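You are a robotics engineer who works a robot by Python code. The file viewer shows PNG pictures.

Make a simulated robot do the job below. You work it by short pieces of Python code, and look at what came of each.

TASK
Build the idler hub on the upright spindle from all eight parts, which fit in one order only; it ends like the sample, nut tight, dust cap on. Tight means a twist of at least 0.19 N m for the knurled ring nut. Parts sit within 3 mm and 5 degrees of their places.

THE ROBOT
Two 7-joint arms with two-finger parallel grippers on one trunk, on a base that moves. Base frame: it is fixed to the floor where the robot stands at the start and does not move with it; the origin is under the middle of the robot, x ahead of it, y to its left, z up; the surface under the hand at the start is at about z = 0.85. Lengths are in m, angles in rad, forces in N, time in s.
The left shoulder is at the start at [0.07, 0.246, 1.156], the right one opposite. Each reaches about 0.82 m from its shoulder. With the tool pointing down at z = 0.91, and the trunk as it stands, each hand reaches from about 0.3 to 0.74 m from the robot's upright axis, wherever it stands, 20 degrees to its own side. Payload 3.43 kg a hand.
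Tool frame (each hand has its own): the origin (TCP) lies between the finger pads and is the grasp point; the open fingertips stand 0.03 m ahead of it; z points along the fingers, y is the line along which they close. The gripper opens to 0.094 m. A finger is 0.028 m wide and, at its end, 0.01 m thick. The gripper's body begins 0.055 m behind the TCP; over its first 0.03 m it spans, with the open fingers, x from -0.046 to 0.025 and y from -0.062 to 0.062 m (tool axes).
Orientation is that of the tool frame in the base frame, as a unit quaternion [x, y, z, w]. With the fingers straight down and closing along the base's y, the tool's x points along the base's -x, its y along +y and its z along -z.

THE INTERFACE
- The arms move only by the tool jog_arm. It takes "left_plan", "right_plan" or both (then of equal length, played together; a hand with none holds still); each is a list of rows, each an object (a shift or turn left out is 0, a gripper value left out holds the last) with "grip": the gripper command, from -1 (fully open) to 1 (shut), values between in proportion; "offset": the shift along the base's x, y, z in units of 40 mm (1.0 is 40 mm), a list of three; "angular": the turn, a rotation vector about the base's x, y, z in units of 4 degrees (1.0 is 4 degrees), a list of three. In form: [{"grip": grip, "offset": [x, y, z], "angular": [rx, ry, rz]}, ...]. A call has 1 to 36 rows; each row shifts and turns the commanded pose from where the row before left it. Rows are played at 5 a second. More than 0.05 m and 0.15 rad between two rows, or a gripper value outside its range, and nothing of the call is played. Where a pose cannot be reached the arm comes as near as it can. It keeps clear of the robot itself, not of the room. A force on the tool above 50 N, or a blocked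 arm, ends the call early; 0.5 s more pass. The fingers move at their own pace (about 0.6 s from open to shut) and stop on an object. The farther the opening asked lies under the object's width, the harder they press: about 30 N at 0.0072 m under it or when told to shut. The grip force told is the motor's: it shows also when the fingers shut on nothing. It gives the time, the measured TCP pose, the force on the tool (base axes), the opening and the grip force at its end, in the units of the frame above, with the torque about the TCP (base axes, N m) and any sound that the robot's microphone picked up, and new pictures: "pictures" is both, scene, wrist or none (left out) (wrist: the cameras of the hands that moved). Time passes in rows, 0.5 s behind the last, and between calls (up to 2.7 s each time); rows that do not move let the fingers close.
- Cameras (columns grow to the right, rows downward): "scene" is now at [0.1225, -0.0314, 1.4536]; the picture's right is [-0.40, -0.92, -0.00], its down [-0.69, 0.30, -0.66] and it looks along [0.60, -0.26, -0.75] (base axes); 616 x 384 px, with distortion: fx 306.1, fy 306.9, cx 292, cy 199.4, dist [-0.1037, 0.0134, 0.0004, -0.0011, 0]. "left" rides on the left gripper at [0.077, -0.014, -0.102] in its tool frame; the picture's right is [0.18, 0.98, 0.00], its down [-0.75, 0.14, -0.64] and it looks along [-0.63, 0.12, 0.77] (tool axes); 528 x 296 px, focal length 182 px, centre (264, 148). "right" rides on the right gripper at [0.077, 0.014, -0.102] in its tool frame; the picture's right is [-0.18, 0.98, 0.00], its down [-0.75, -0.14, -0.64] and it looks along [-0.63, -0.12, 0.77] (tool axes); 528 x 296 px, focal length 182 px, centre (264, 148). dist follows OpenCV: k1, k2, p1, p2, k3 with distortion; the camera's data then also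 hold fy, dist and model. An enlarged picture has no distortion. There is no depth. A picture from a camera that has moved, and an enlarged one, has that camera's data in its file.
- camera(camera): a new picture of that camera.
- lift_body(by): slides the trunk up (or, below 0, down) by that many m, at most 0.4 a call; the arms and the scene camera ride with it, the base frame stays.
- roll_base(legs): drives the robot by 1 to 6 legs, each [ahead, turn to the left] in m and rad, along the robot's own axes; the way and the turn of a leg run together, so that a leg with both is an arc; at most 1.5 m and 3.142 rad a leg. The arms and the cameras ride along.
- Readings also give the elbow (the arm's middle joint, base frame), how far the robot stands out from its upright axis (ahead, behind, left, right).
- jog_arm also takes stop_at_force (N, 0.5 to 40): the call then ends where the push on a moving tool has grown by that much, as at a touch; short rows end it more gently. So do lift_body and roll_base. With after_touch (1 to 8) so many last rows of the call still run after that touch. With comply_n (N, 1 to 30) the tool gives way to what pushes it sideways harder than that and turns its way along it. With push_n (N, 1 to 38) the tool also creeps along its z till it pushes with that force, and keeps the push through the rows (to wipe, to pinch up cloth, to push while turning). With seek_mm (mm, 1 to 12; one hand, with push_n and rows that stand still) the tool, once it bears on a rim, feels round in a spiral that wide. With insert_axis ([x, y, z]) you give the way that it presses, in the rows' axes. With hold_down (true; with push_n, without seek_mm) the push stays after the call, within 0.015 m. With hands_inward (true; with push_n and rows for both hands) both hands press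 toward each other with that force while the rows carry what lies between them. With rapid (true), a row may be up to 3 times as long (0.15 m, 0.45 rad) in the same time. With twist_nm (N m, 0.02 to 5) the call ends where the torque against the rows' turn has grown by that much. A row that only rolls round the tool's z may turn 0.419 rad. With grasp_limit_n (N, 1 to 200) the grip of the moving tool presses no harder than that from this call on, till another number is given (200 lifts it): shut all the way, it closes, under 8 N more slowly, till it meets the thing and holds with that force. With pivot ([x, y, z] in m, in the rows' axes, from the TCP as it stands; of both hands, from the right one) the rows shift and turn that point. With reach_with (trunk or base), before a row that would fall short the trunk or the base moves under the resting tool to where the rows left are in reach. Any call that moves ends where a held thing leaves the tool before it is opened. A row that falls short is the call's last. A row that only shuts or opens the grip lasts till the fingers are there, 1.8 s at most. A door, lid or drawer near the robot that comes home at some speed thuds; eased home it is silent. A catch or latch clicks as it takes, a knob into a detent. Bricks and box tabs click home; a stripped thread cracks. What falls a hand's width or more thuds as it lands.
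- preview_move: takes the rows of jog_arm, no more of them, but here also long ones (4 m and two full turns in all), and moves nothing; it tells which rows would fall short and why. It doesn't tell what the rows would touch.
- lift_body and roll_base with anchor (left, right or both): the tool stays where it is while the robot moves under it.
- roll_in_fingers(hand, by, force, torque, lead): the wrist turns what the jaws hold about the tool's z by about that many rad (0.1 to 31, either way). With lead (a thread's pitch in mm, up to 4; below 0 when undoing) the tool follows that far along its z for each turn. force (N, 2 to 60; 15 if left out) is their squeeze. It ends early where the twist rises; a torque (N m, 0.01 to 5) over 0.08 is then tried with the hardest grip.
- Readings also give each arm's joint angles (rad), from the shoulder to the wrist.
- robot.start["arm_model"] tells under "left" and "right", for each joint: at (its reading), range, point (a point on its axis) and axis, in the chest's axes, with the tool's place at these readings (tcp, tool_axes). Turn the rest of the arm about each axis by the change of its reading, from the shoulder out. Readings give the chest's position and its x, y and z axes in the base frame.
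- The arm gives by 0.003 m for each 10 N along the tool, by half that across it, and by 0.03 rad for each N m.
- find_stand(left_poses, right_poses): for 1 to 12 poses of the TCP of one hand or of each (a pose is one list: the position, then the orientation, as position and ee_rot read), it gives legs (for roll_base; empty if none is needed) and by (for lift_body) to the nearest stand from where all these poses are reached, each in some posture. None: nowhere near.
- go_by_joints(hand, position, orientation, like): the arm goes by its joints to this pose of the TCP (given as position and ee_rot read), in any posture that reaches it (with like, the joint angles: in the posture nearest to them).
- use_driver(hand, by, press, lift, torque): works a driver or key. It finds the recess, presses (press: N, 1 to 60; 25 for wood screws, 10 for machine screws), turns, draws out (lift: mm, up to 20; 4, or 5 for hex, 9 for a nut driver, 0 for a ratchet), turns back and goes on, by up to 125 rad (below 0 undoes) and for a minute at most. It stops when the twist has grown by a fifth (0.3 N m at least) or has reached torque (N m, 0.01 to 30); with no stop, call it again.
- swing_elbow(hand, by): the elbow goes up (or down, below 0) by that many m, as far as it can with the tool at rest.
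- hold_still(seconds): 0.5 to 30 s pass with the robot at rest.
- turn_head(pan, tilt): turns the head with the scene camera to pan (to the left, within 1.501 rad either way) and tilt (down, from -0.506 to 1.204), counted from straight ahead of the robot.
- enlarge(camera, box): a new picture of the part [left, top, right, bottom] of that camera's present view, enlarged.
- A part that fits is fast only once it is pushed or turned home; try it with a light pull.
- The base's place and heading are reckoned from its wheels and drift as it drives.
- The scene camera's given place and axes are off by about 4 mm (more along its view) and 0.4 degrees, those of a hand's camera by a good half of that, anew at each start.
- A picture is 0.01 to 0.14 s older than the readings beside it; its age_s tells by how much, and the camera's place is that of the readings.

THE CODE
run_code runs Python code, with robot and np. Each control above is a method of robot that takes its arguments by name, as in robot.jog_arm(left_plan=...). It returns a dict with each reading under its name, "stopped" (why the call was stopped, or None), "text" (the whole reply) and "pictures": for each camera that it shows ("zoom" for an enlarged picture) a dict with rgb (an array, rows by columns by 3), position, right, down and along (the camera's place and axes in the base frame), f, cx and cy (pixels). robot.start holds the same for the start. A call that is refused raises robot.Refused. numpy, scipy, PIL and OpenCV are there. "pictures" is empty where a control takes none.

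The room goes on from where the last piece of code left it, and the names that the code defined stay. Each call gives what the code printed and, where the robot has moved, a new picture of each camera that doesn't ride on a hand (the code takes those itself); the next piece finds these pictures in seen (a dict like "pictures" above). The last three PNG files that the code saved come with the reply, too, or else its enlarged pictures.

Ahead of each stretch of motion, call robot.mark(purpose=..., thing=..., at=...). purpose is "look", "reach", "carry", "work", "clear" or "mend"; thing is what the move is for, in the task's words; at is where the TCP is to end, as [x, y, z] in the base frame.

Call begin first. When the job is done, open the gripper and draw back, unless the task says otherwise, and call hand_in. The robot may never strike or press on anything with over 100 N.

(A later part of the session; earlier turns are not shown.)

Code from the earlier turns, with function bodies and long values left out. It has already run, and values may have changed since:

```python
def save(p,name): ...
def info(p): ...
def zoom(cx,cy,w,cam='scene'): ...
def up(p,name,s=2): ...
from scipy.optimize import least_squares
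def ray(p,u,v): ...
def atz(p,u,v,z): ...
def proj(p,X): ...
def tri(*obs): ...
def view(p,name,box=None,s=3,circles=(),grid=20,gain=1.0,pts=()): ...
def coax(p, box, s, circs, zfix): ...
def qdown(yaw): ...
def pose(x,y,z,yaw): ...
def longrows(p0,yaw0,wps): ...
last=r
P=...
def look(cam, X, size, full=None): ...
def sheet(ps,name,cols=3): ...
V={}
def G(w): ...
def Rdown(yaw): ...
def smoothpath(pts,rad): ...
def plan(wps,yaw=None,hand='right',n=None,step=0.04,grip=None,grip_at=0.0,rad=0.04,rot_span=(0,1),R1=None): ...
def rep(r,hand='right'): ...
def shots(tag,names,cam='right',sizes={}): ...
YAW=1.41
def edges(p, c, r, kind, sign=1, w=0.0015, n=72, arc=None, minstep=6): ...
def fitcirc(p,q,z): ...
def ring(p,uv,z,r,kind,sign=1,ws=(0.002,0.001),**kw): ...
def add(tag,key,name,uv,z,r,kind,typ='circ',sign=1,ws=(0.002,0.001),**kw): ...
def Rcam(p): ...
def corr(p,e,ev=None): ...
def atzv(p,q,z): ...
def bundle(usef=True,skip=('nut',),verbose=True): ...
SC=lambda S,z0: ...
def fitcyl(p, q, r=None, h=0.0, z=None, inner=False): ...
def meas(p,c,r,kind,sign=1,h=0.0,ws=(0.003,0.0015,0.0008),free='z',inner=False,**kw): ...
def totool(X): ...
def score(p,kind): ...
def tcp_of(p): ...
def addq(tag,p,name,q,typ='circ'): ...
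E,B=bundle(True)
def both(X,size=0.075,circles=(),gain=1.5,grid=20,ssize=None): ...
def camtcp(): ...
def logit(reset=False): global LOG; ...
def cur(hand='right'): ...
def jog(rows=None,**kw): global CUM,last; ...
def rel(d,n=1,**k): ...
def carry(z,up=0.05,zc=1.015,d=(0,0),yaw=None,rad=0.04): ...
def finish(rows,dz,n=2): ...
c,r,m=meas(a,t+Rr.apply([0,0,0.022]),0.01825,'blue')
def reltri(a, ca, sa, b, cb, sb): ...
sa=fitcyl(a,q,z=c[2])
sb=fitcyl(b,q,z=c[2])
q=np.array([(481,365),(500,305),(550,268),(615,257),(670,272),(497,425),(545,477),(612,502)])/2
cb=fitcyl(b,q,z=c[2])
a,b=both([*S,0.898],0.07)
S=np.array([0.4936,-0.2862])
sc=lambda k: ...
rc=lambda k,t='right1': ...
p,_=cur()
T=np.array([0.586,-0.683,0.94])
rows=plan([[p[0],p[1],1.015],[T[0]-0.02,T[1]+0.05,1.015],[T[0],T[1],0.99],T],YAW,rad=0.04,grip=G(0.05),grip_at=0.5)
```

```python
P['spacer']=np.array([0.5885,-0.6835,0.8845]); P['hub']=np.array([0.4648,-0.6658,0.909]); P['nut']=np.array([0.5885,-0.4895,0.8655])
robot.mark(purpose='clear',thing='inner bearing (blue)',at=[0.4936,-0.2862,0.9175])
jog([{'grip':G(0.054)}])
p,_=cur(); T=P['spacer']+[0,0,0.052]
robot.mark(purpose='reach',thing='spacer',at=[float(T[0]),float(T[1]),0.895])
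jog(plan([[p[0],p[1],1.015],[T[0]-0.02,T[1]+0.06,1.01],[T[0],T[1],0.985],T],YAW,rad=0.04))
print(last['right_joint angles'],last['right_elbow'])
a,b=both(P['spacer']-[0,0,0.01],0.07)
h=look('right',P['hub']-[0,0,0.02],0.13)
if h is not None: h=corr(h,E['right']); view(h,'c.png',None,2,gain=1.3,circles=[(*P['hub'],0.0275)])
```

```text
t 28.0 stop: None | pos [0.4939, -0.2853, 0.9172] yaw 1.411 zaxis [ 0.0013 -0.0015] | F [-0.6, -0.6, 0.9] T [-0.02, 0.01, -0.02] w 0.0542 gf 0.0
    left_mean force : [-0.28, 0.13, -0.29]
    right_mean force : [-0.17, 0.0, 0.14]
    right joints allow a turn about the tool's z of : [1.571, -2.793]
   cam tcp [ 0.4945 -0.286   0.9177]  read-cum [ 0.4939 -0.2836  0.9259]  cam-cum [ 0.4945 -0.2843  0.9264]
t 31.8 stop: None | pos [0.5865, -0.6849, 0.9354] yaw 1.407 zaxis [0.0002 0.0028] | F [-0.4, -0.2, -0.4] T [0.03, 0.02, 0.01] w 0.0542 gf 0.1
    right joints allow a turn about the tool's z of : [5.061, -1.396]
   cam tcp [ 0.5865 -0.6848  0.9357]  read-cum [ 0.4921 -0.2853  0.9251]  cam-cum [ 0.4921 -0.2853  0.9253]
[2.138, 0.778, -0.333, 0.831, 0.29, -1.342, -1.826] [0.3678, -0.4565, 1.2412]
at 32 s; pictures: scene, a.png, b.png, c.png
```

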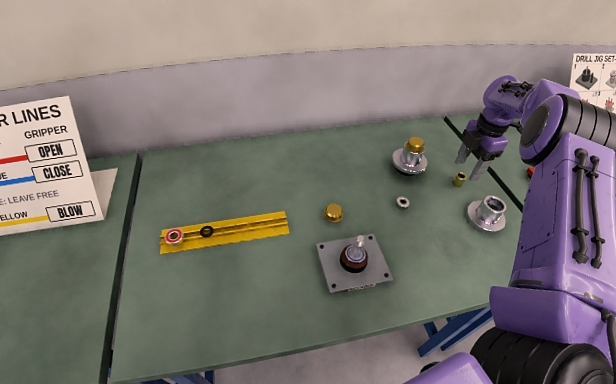

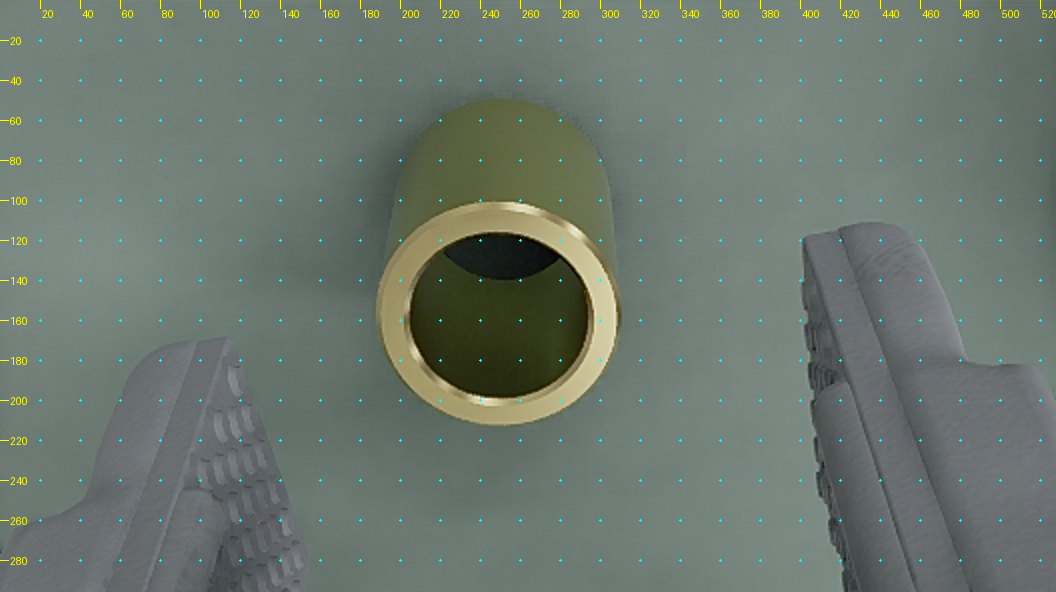

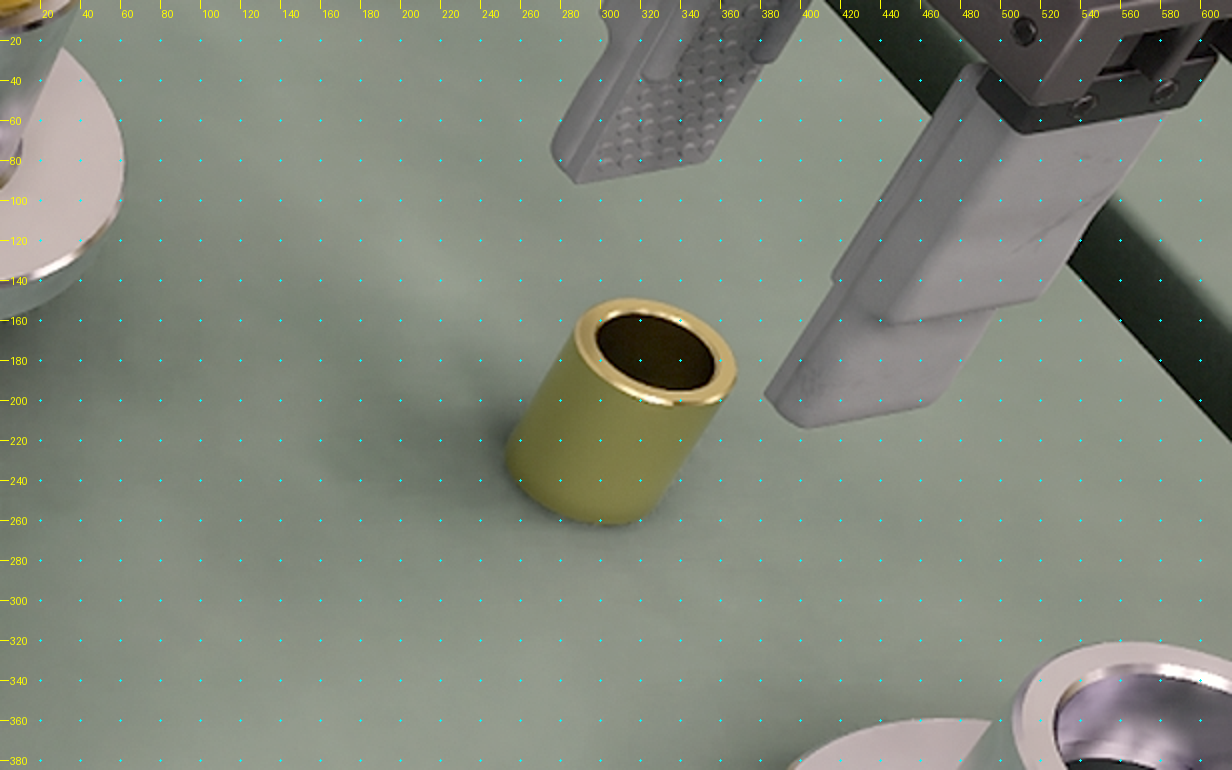

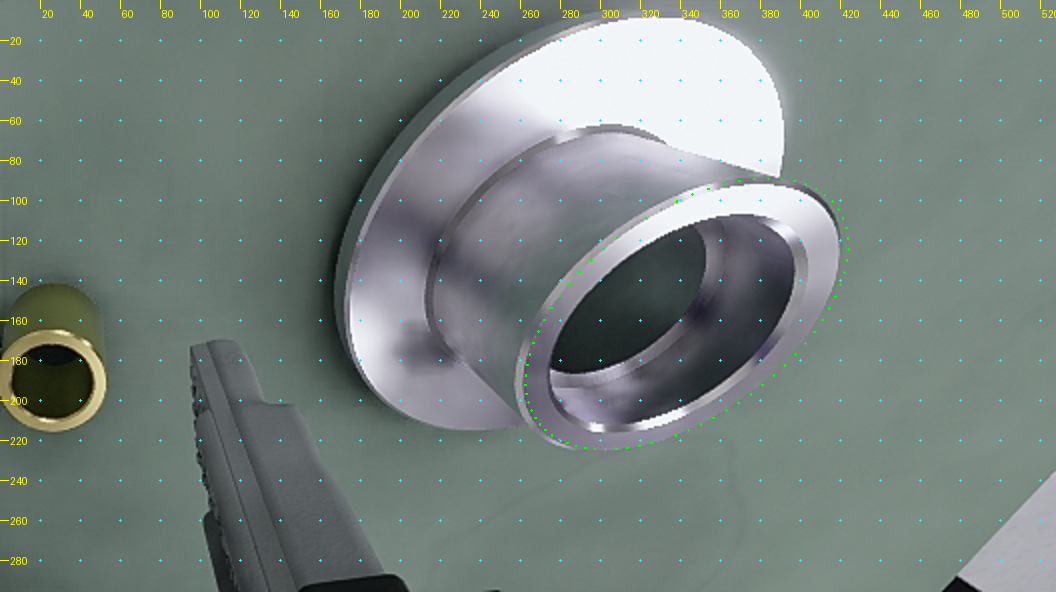

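```python
t,Rr=camtcp()
q=np.array([(376,310),(400,245),(450,210),(498,201),(560,216),(603,255),(622,312),(600,378),(555,414),(498,426),(440,412),(395,372)])/2
c1=fitcyl(a,q,r=0.014); print(c1,c1[0]-t)
print(tri((a,*proj(a,c1[0])[0]),(b,327.5,176)))
q=np.array([(410,160),(450,113),(503,97),(555,112),(596,160)])/2
for z in [0.850,0.852,0.854]: print(z,np.linalg.norm(atzv(a,q,z)[:,:2]-c1[0][:2],axis=1))
print('finger corner in scene',proj(b,t+Rr.apply([-0.014,-0.0276,0.03])),(288,92),proj(b,t+Rr.apply([0.014,-0.0276,0.03])),(354,81), proj(b,c1[0]),(327.5,176))
print('hub',tri((h,337,162),(sc('hub'),295,191),(rc('hub'),264,159)))
```

```text
(array([ 0.59052268, -0.6852926 ,  0.88304413]), 0.014, 0.0213709599096246) [ 0.00402042 -0.00046508 -0.05263803]
(array([ 0.5901, -0.685 ,  0.8818]), [0.7, 0.7])
0.85 [0.01312711 0.01324333 0.0134992  0.01339749 0.01316633]
0.852 [0.01332482 0.01382425 0.01420301 0.01401668 0.01343855]
0.854 [0.01356771 0.01441906 0.0149069  0.01464547 0.01375119]
finger corner in scene [[282.11670862  89.00839888]] (288, 92) [[349.22642714  77.00887887]] (354, 81) [[327.35943299 171.19329357]] (327.5, 176)
hub (array([ 0.465 , -0.6665,  0.9075]), [0.5, 0.7, 0.2])
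at 32 s; pictures: none, as the robot has not moved
```

```python
p,_=cur()
jog(plan([p+[0.0046,0.0,-0.015],p+[0.0046,0.0,-0.0445]],YAW,step=0.025,rad=0.01,grip=G(0.044))+[{},{'grip':1}],grasp_limit_n=25)
t,Rr=camtcp()
a,b=both(t+Rr.apply([0,0,0.018]),0.07)
c,r,m=meas(a,t+Rr.apply([0,0,0.008]),0.014,'bright'); inh=Rr.inv().apply(c-t); print(c,m,'in hand',inh)
```

```text
t 33.5 stop: None | pos [0.591, -0.6855, 0.8911] yaw 1.418 zaxis [-0.0054  0.0033] | F [0.5, -0.1, -0.1] T [-0.02, 0.02, -0.01] w 0.0268 gf 23.3
    left_mean force : [0.02, 0.04, -0.23]
    right_mean force : [0.04, -0.17, -0.13]
    right joints allow a turn about the tool's z of : [5.061, -1.222]
   cam tcp [ 0.5915 -0.685   0.893 ]  read-cum [ 0.492  -0.2859  0.9253]  cam-cum [ 0.4925 -0.2854  0.9272]
[ 0.59101616 -0.68478581  0.88356093] 0.08490340633207985 in hand [-0.00011717  0.00047397  0.00943662]
at 34 s; pictures: scene, a.png, b.png
```

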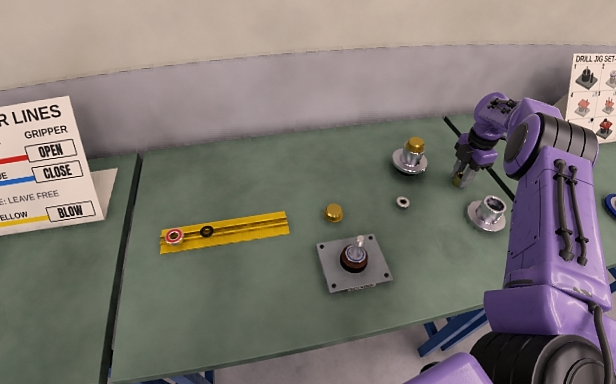

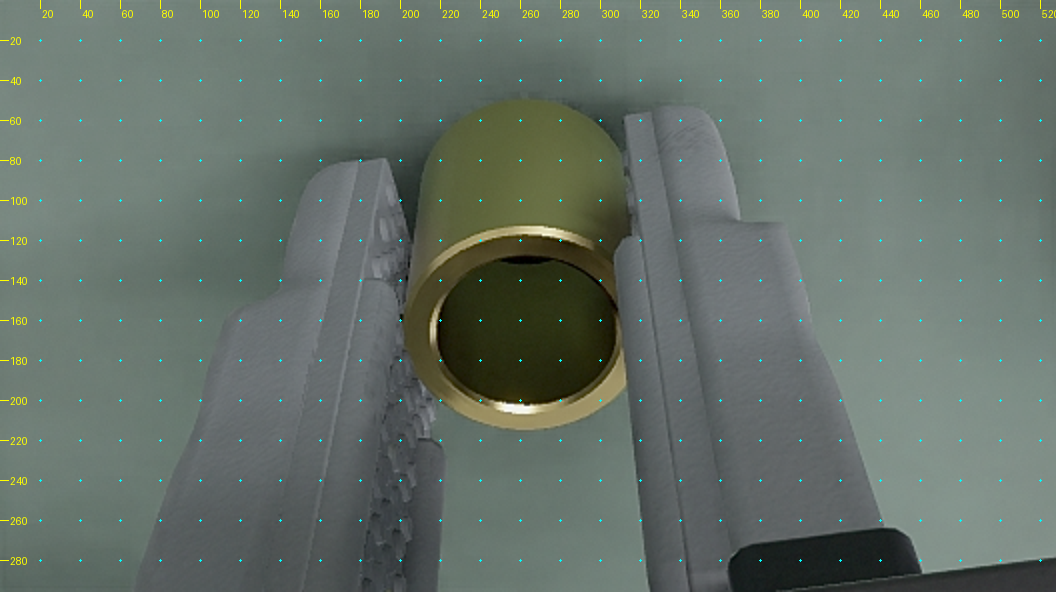

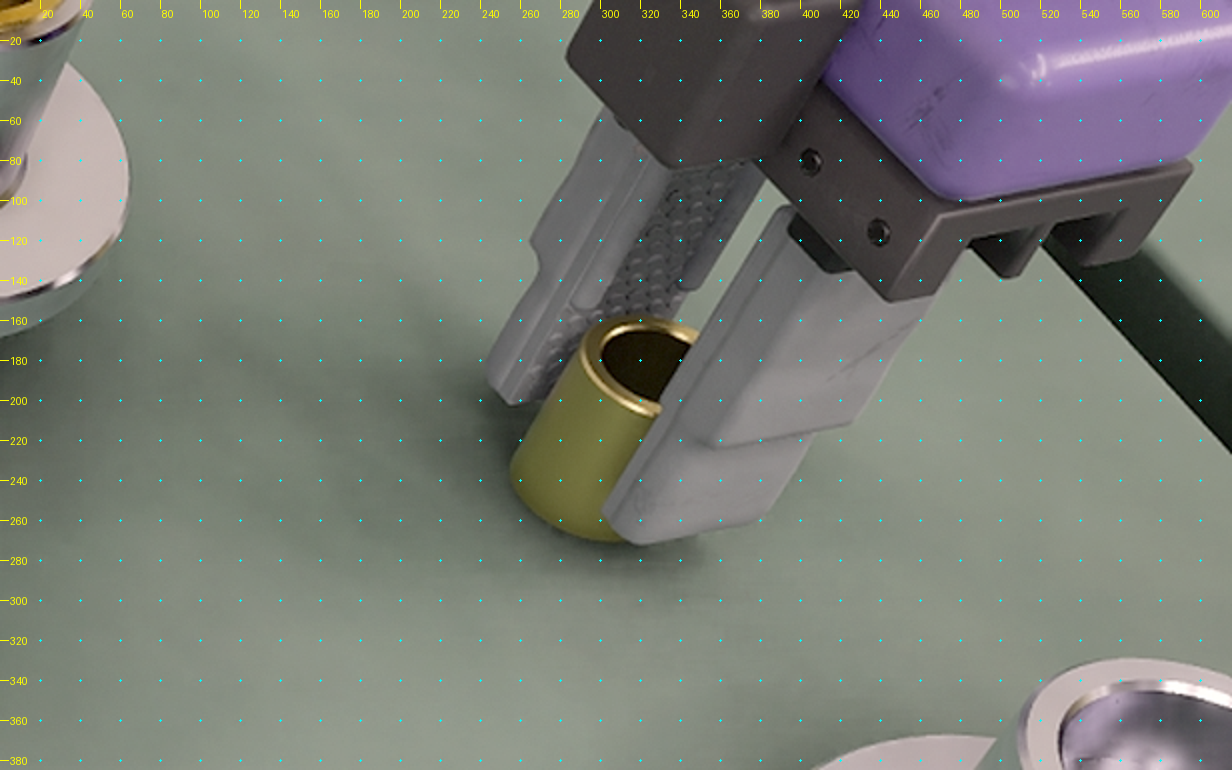

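```python
inh_sp=inh.copy()
rows=finish(carry(1.003,up=0.11,zc=1.03),0.012)
print(len(rows),robot.preview_move(right_plan=rows)['text'])
robot.mark(purpose='carry',thing='spacer',at=[float(S[0]),float(S[1]),0.937])
jog(rows)
a,b=both([*S,0.94],0.09)
t,Rr=camtcp()
c,r,m=meas(a,t+Rr.apply([0,0,0.008]),0.014,'bright'); inh=Rr.inv().apply(c-t); print(c,m,'in hand',inh)
```

```text
18 every row is in reach
t 37.7 stop: None | pos [0.4931, -0.2858, 0.9904] yaw 1.408 zaxis [ 0.0011 -0.0043] | F [-0.3, -0.2, -1.0] T [0.02, 0.02, -0.01] w 0.0268 gf 23.6
    right joints allow a turn about the tool's z of : [0.524, -2.967]
   cam tcp [ 0.4931 -0.2866  0.9905]  read-cum [ 0.4922 -0.2847  0.9252]  cam-cum [ 0.4922 -0.2856  0.9253]
[ 0.49204539 -0.28818469  0.98459581] 0.12814058503478765 in hand [0.00171179 0.00080666 0.00591667]
at 38 s; pictures: scene, a.png, b.png
```

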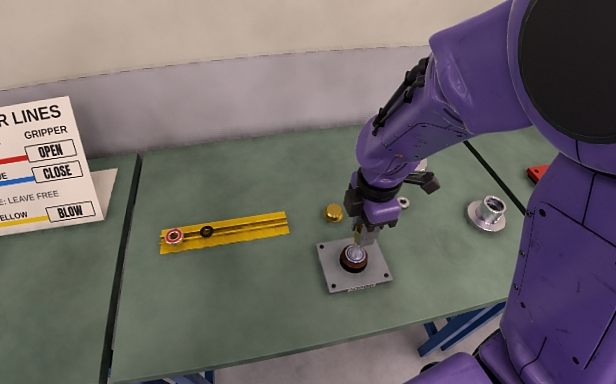

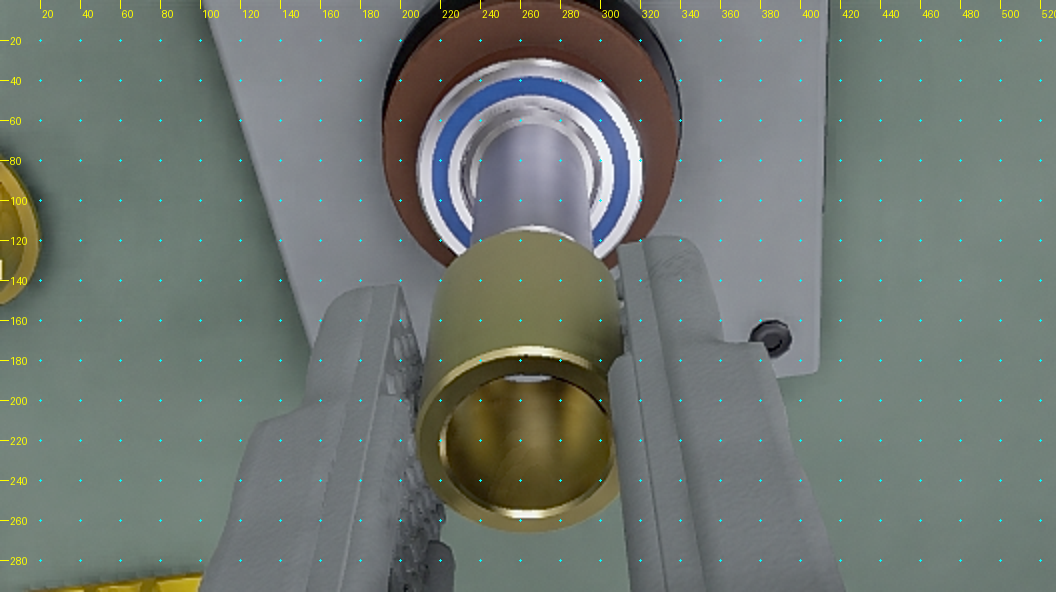

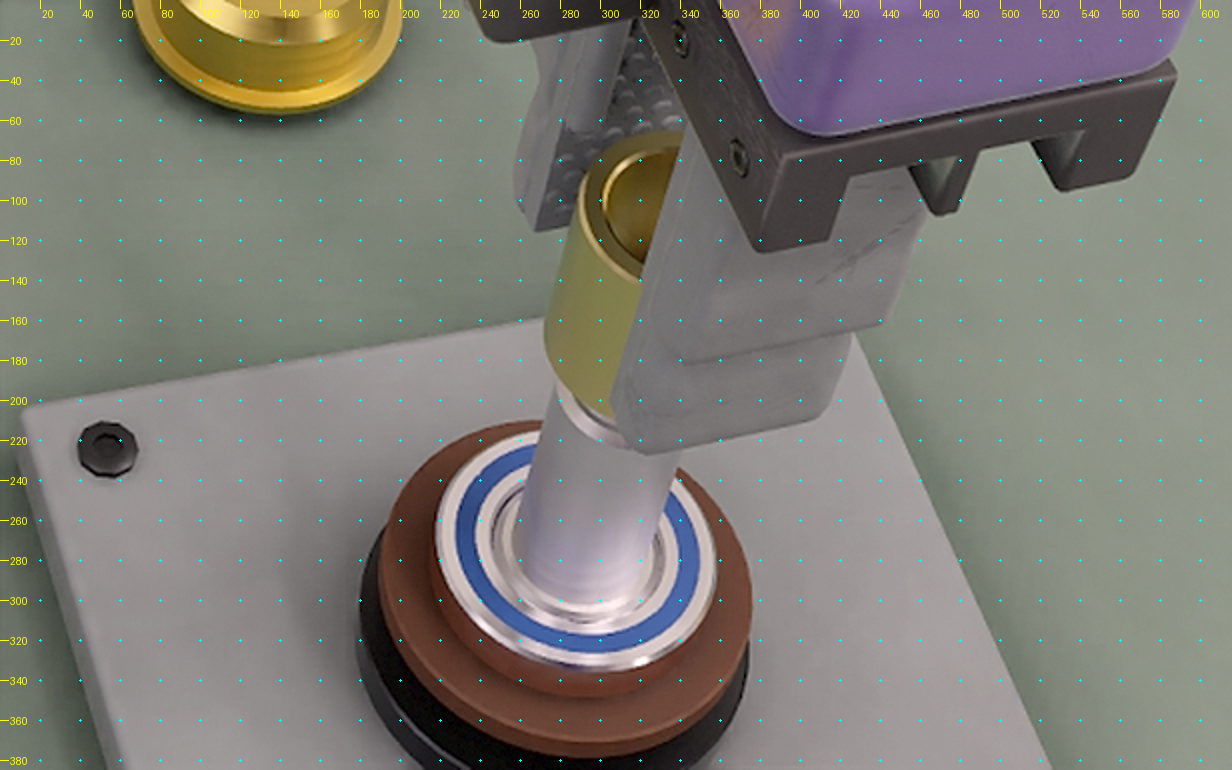

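```python
cb,r,m=meas(a,[*S,0.896],0.01825,'blue',minstep=15); print('blue',cb,m,'rel',cb-t)
top=t+Rr.apply(inh_sp); bot=t+Rr.apply(inh_sp+[0,0,0.031]); print('spacer top rel',top-t,'bot',bot-t)
view(a,'a.png',(160,0,380,296),4,circles=[(*top,0.014),(*bot,0.0135),(*cb,0.01825),(cb[0],cb[1],cb[2]+0.043,0.01)],grid=0,gain=1.3)
```

```text
blue [ 0.46114394 -0.37759789  1.09331844] 1.2975731600306517e-12 rel [-0.03196118 -0.0909841   0.10280679]
spacer top rel [-0.0004288   0.00017346 -0.00943791] bot [-0.00036293  0.00011218 -0.04043778]
at 38 s; pictures: a.png
```

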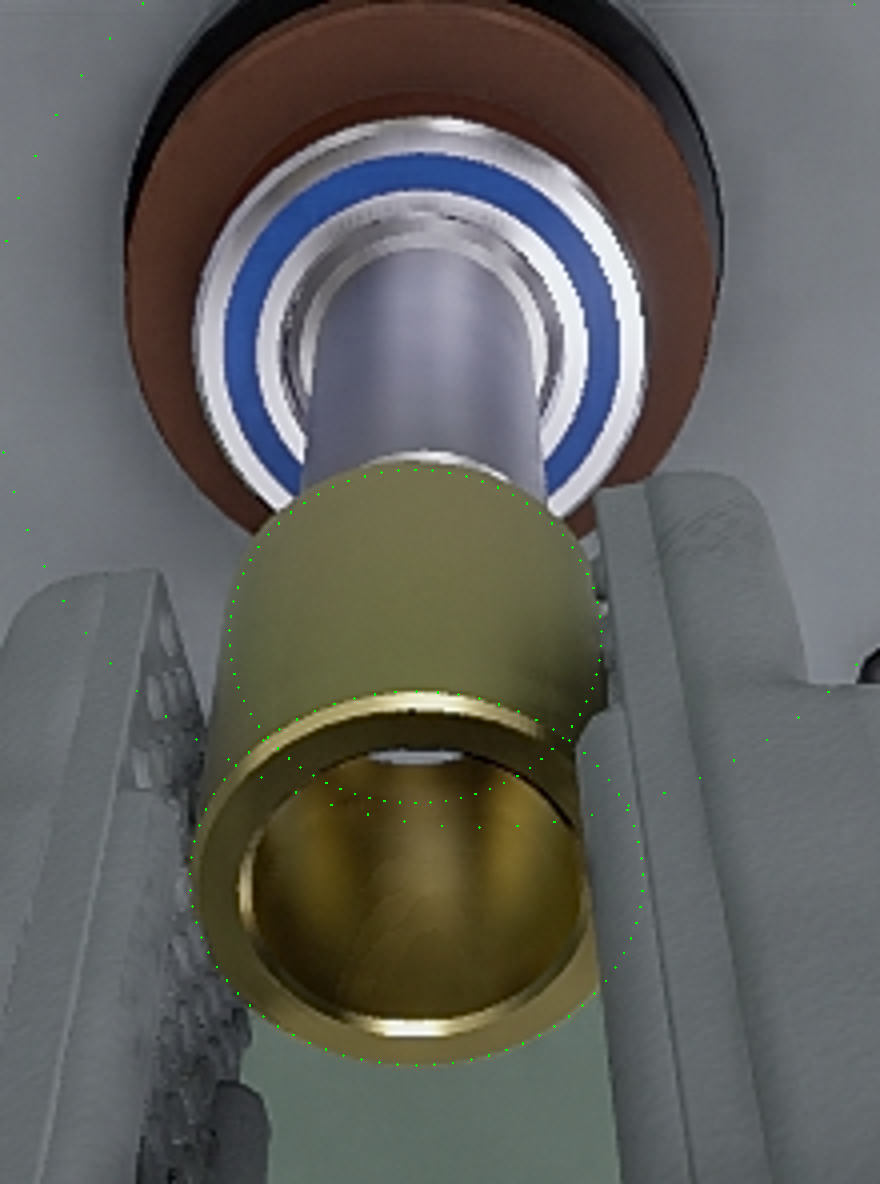

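```python
def fitcyl(p,q,r=None,h=0.0,z=None,inner=False):
    zc=p['position'][2]; z0=z if z is not None else zc-0.13
    X=atzv(p,q,z0)[:,:2]; A=np.c_[2*X,np.ones(len(X))]; s=np.linalg.lstsq(A,(X**2).sum(1),rcond=None)[0]; c=s[:2]; r0=np.sqrt(s[2]+c@c)
    if z is None:
        k=r/r0; c=p['position'][:2]+(c-p['position'][:2])*k; z0=zc+(z0-zc)*k
    def res(x):
        zz=z if z is not None else x[2]; rr=r if r is not None else x[2]
        ds=[np.linalg.norm(atzv(p,q,zz-h*f)[:,:2]-x[:2],axis=1) for f in(0,.5,1)]
        return ((np.max(ds,0) if inner else np.min(ds,0))-rr)*1000*(zc-z0)/(zc-zz)
    s=least_squares(res,[*c,z0 if z is None else r0],loss='cauchy',f_scale=0.15,x_scale=0.001)
    return np.array([s.x[0],s.x[1],z if z is not None else s.x[2]]),(r if r is not None else s.x[2]),float(np.median(abs(s.fun)))
cb,r,m=meas(a,[*S,0.896],0.01825,'blue',minstep=15,arc=(-3.9,0.1)); print('blue',cb,m,'rel',cb-t)
cb2=meas(a,[*S,0.8963],0.01825,'blue',minstep=15,arc=(-3.9,0.1),free='r'); print(cb2,cb2[0]-t)
```

```text
blue [ 0.49255215 -0.28553634  0.89425207] 0.060932115323716174 rel [-0.00055298  0.00107746 -0.09625958]
(array([ 0.49227354, -0.28630773,  0.8963    ]), np.float64(0.01806920004017884), 0.05654188645850926) [-0.00083159  0.00030607 -0.09421165]
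at 38 s; pictures: none, as the robot has not moved
```

```python
jog(rel([0,0.0002,-0.005],1)+rel([0,0,-0.054],12),stop_at_force=6)
a,b=both([*S,0.92],0.085)
```

```text
t 41.0 stop: stopped in row 13 (right hand): the force on the tool changed by as much as was asked; the commanded pose now lies on the row's line, as far along as the tool got | pos [0.4923, -0.2855, 0.9357] yaw 1.408 zaxis [-0.0002 -0.0028] | F [0.0, -1.7, 0.5] T [0.03, 0.02, 0.0] w 0.0268 gf 23.1
    right joints allow a turn about the tool's z of : [0.873, -2.967]
    stopped in row 13 (right hand) : the force on the tool changed by as much as was asked; the commanded pose now lies on the row's line, as far along as the tool got
   cam tcp [ 0.4924 -0.2868  0.9363]  read-cum [ 0.4914 -0.2846  0.9295]  cam-cum [ 0.4914 -0.2859  0.9301]
at 41 s; pictures: scene, a.png, b.png
```

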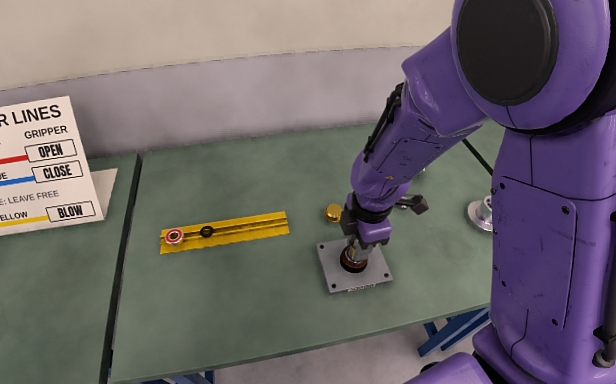

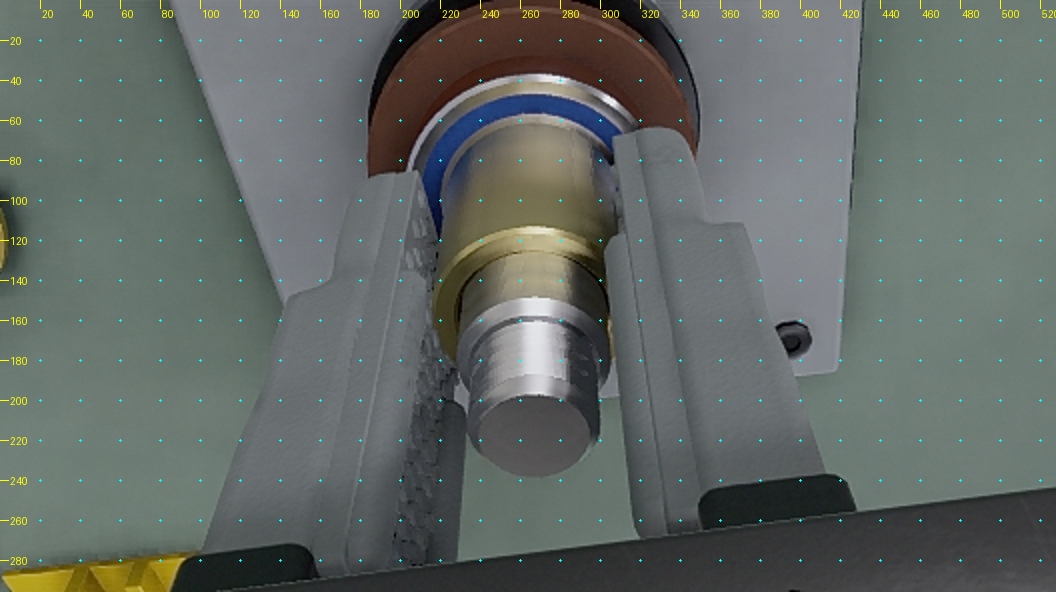

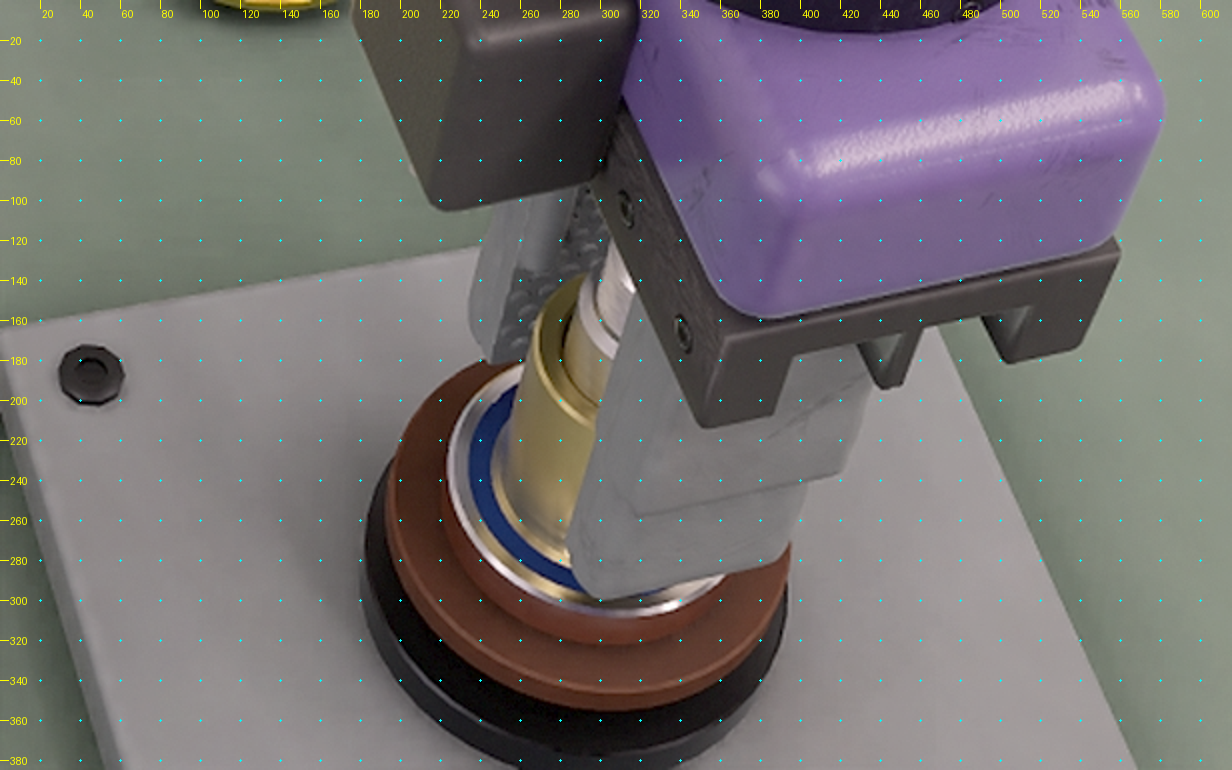

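```python
S=np.array([0.4932,-0.2864]); P['hub']=np.array([0.4655,-0.6667,0.9075])
robot.mark(purpose='clear',thing='spacer',at=[0.4932,-0.2864,0.936])
jog([{'grip':G(0.044)}])
p,_=cur(); T=P['hub']+[0,0,0.048]
rows=plan([[p[0],p[1],1.015],[T[0],T[1]+0.06,1.005],[T[0],T[1],0.99],T],YAW,rad=0.04,grip=G(0.082),grip_at=0.2)
print(robot.preview_move(right_plan=rows)['text'])
robot.mark(purpose='reach',thing='hub',at=[float(T[0]),float(T[1]),0.903])
jog(rows)
print(last['right_joint angles'],last['right_elbow'])
a,b=both(P['hub']-[0,0,0.015],0.11)
view(corr(look('scene',[0.493,-0.285,0.915],0.1),E['scene']),'c.png',None,2,gain=1.5,grid=0)
```

```text
t 41.6 stop: None | pos [0.4925, -0.2853, 0.9356] yaw 1.408 zaxis [ 0.0026 -0.0031] | F [0.3, 1.1, -0.7] T [0.0, 0.01, 0.0] w 0.0439 gf 0.1
    left_mean force : [-0.14, 0.11, -0.16]
    right_mean force : [0.06, -0.24, 0.15]
    right joints allow a turn about the tool's z of : [0.873, -2.967]
   cam tcp [ 0.4925 -0.2866  0.9363]  read-cum [ 0.4916 -0.2844  0.9294]  cam-cum [ 0.4916 -0.2858  0.9301]
every row is in reach
t 45.0 stop: None | pos [0.4658, -0.6664, 0.956] yaw 1.409 zaxis [0. 0.] | F [0.1, -0.8, -0.6] T [0.01, 0.03, 0.01] w 0.0821 gf 0.2
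    right joints allow a turn about the tool's z of : [5.585, -1.222]
   cam tcp [ 0.4643 -0.6674  0.9555]  read-cum [ 0.4918 -0.2847  0.9302]  cam-cum [ 0.4903 -0.2857  0.9297]
[2.625, 0.639, -0.805, 1.468, 0.269, -1.021, -2.115] [0.3106, -0.4382, 1.3375]
at 45 s; pictures: scene, a.png, b.png, c.png
```

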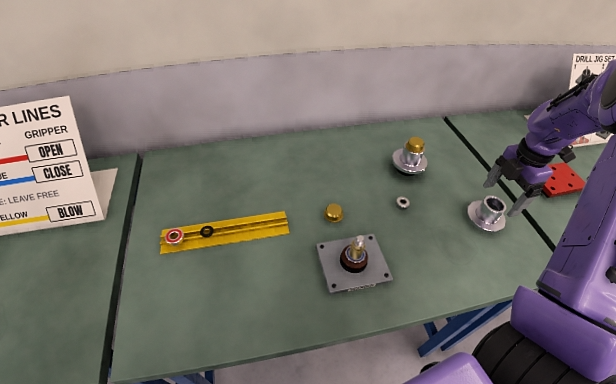

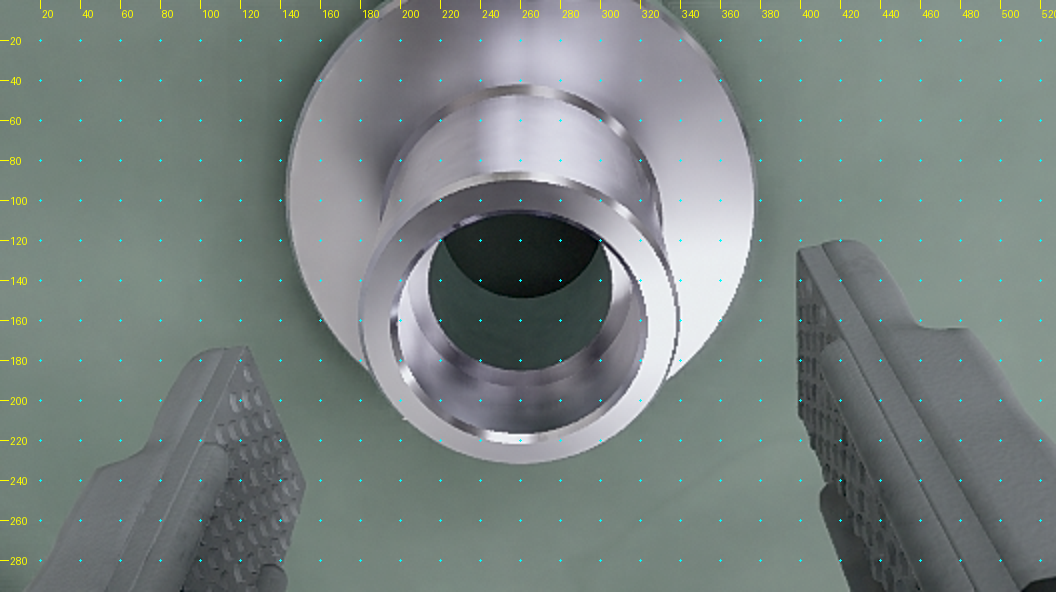

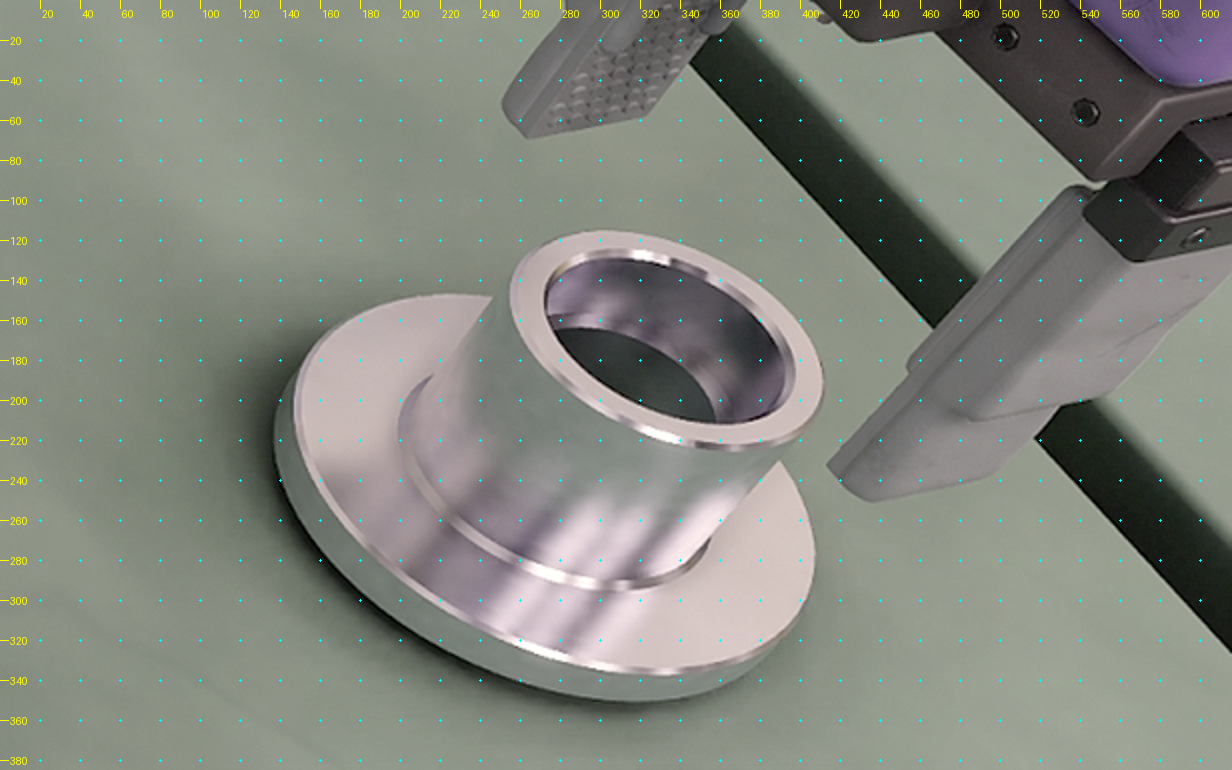

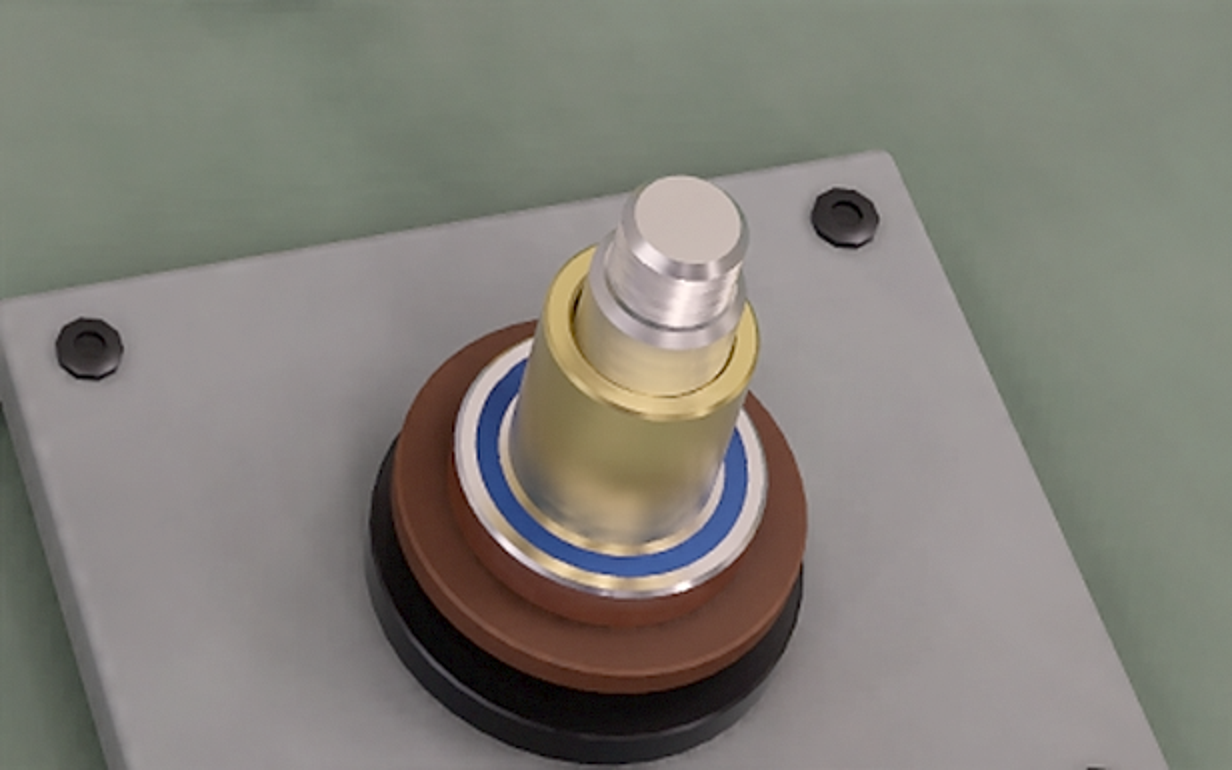

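```python
t,Rr=camtcp()
q=np.array([(359,320),(385,235),(450,186),(520,171),(590,186),(650,232),(680,320),(660,390),(600,443),(520,464),(440,444),(385,395)])/2
for r in (0.0275,0.028): 
    c1=fitcyl(a,q,r=r); print(c1,c1[0]-t)
_=coax(a,(0,0),2,{'top':q*2,'bore':[(398,320),(420,385),(520,433),(620,392),(648,325),(630,265)],
'ledge_in':[(428,285),(450,340),(520,370),(590,342),(612,290)],
'fl':[(286,200),(320,75),(380,5),(670,5),(730,85),(758,200),(735,300),(680,370),(350,355),(305,285)]},t[2]-0.049)
```

```text
(array([ 0.46567543, -0.66800089,  0.90986376]), 0.0275, 0.06684590899457121) [ 0.00134471 -0.00060888 -0.04558653]
(array([ 0.46619313, -0.66667268,  0.907173  ]), 0.028, 0.06823824808345383) [ 0.00186241  0.00071932 -0.04827729]
axis [ 0.4662 -0.6663] rms 0.26
   top dia 56.2 z 0.9065
   bore dia 44.2 z 0.9051
   ledge_in dia 34.9 z 0.8893
   fl dia 99.6 z 0.8611
at 45 s; pictures: none, as the robot has not moved
```

```python
p,_=cur()
jog(plan([p+[0.0021,0.0002,-0.015],p+[0.0021,0.0002,-0.051]],None,step=0.025,rad=0.01,grip=G(0.074))+[{},{'grip':1}],grasp_limit_n=40)
t,Rr=camtcp()
a,b=both(t+Rr.apply([0,0,0.018]),0.11)
```

```text
t 47.1 stop: None | pos [0.4675, -0.6662, 0.9052] yaw 1.409 zaxis [-0.0013  0.0015] | F [-3.1, 2.0, 1.0] T [0.02, -0.08, 0.02] w 0.0565 gf 30.2
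    left_mean force : [-0.12, 0.05, 0.04]
    right_mean force : [-1.17, 0.8, -0.03]
    right joints allow a turn about the tool's z of : [5.585, -1.396]
   cam tcp [ 0.4664 -0.6663  0.905 ]  read-cum [ 0.4914 -0.2847  0.9304]  cam-cum [ 0.4903 -0.2848  0.9302]
at 47 s; pictures: scene, a.png, b.png
```

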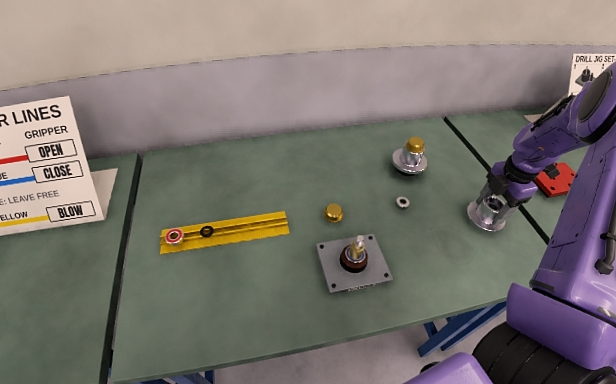

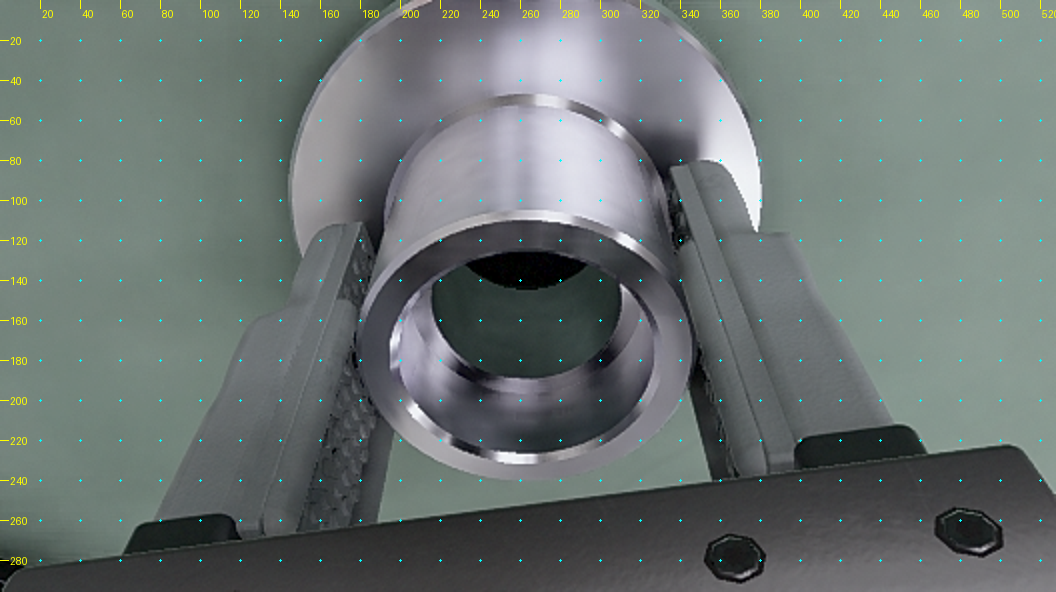

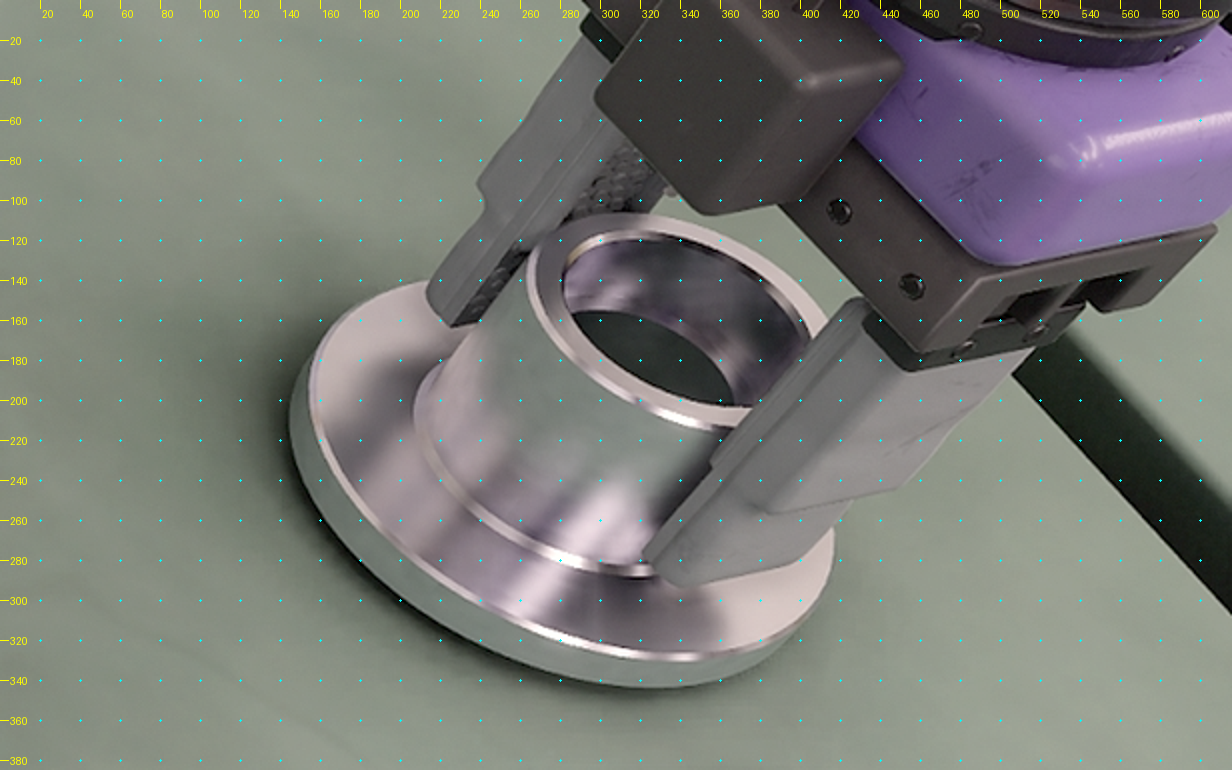

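```python
q=np.array([(356,340),(385,272),(450,224),(525,209),(600,223),(665,270),(696,340),(675,408),(610,463),(525,481),(440,461),(380,405)])/2
c1=fitcyl(a,q,r=0.028); inh_hub=Rr.inv().apply(c1[0]-t); print(c1,inh_hub)
rows=finish(carry(1.02,up=0.12,zc=1.048),0.024,2)
print(len(rows),robot.preview_move(right_plan=rows)['text'])
robot.mark(purpose='carry',thing='hub',at=[float(S[0]),float(S[1]),0.942])
jog(rows)
t,Rr=camtcp()
top=t+Rr.apply(inh_hub)
a,b=both([*S,0.97],0.13,circles=[(*top,0.028),(*(t+Rr.apply(inh_hub+[0,0,0.043])),0.0488)])
```

```text
(array([ 0.46624372, -0.66593502,  0.907847  ]), 0.028, 0.16753995571476293) [-0.00030114  0.00024173 -0.00288137]
17 right hand would fall short: row 13, 14 (row 13: the arm would meet the robot's body; short by 0.017 m and 0.0 rad; another posture of the arm reaches the last pose; with reach_with the robot looks for a place from which the rows are in reach)
t 51.1 stop: None | pos [0.4927, -0.3228, 1.0512] yaw 1.409 zaxis [-0.0015 -0.0013] | F [-0.6, 0.3, -10.2] T [-0.06, 0.01, 0.03] w 0.056 gf 29.0
    right hand out of reach, approached as far as the arm can : row 13 (row 13: the arm would meet the robot's body; short by 0.017 m and 0.0 rad)
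    right joints allow a turn about the tool's z of : [0.0, -1.222]
   cam tcp [ 0.4907 -0.3237  1.0504]  read-cum [ 0.4907 -0.3213  0.9853]  cam-cum [ 0.4886 -0.3223  0.9845]
at 51 s; pictures: scene, a.png, b.png
```

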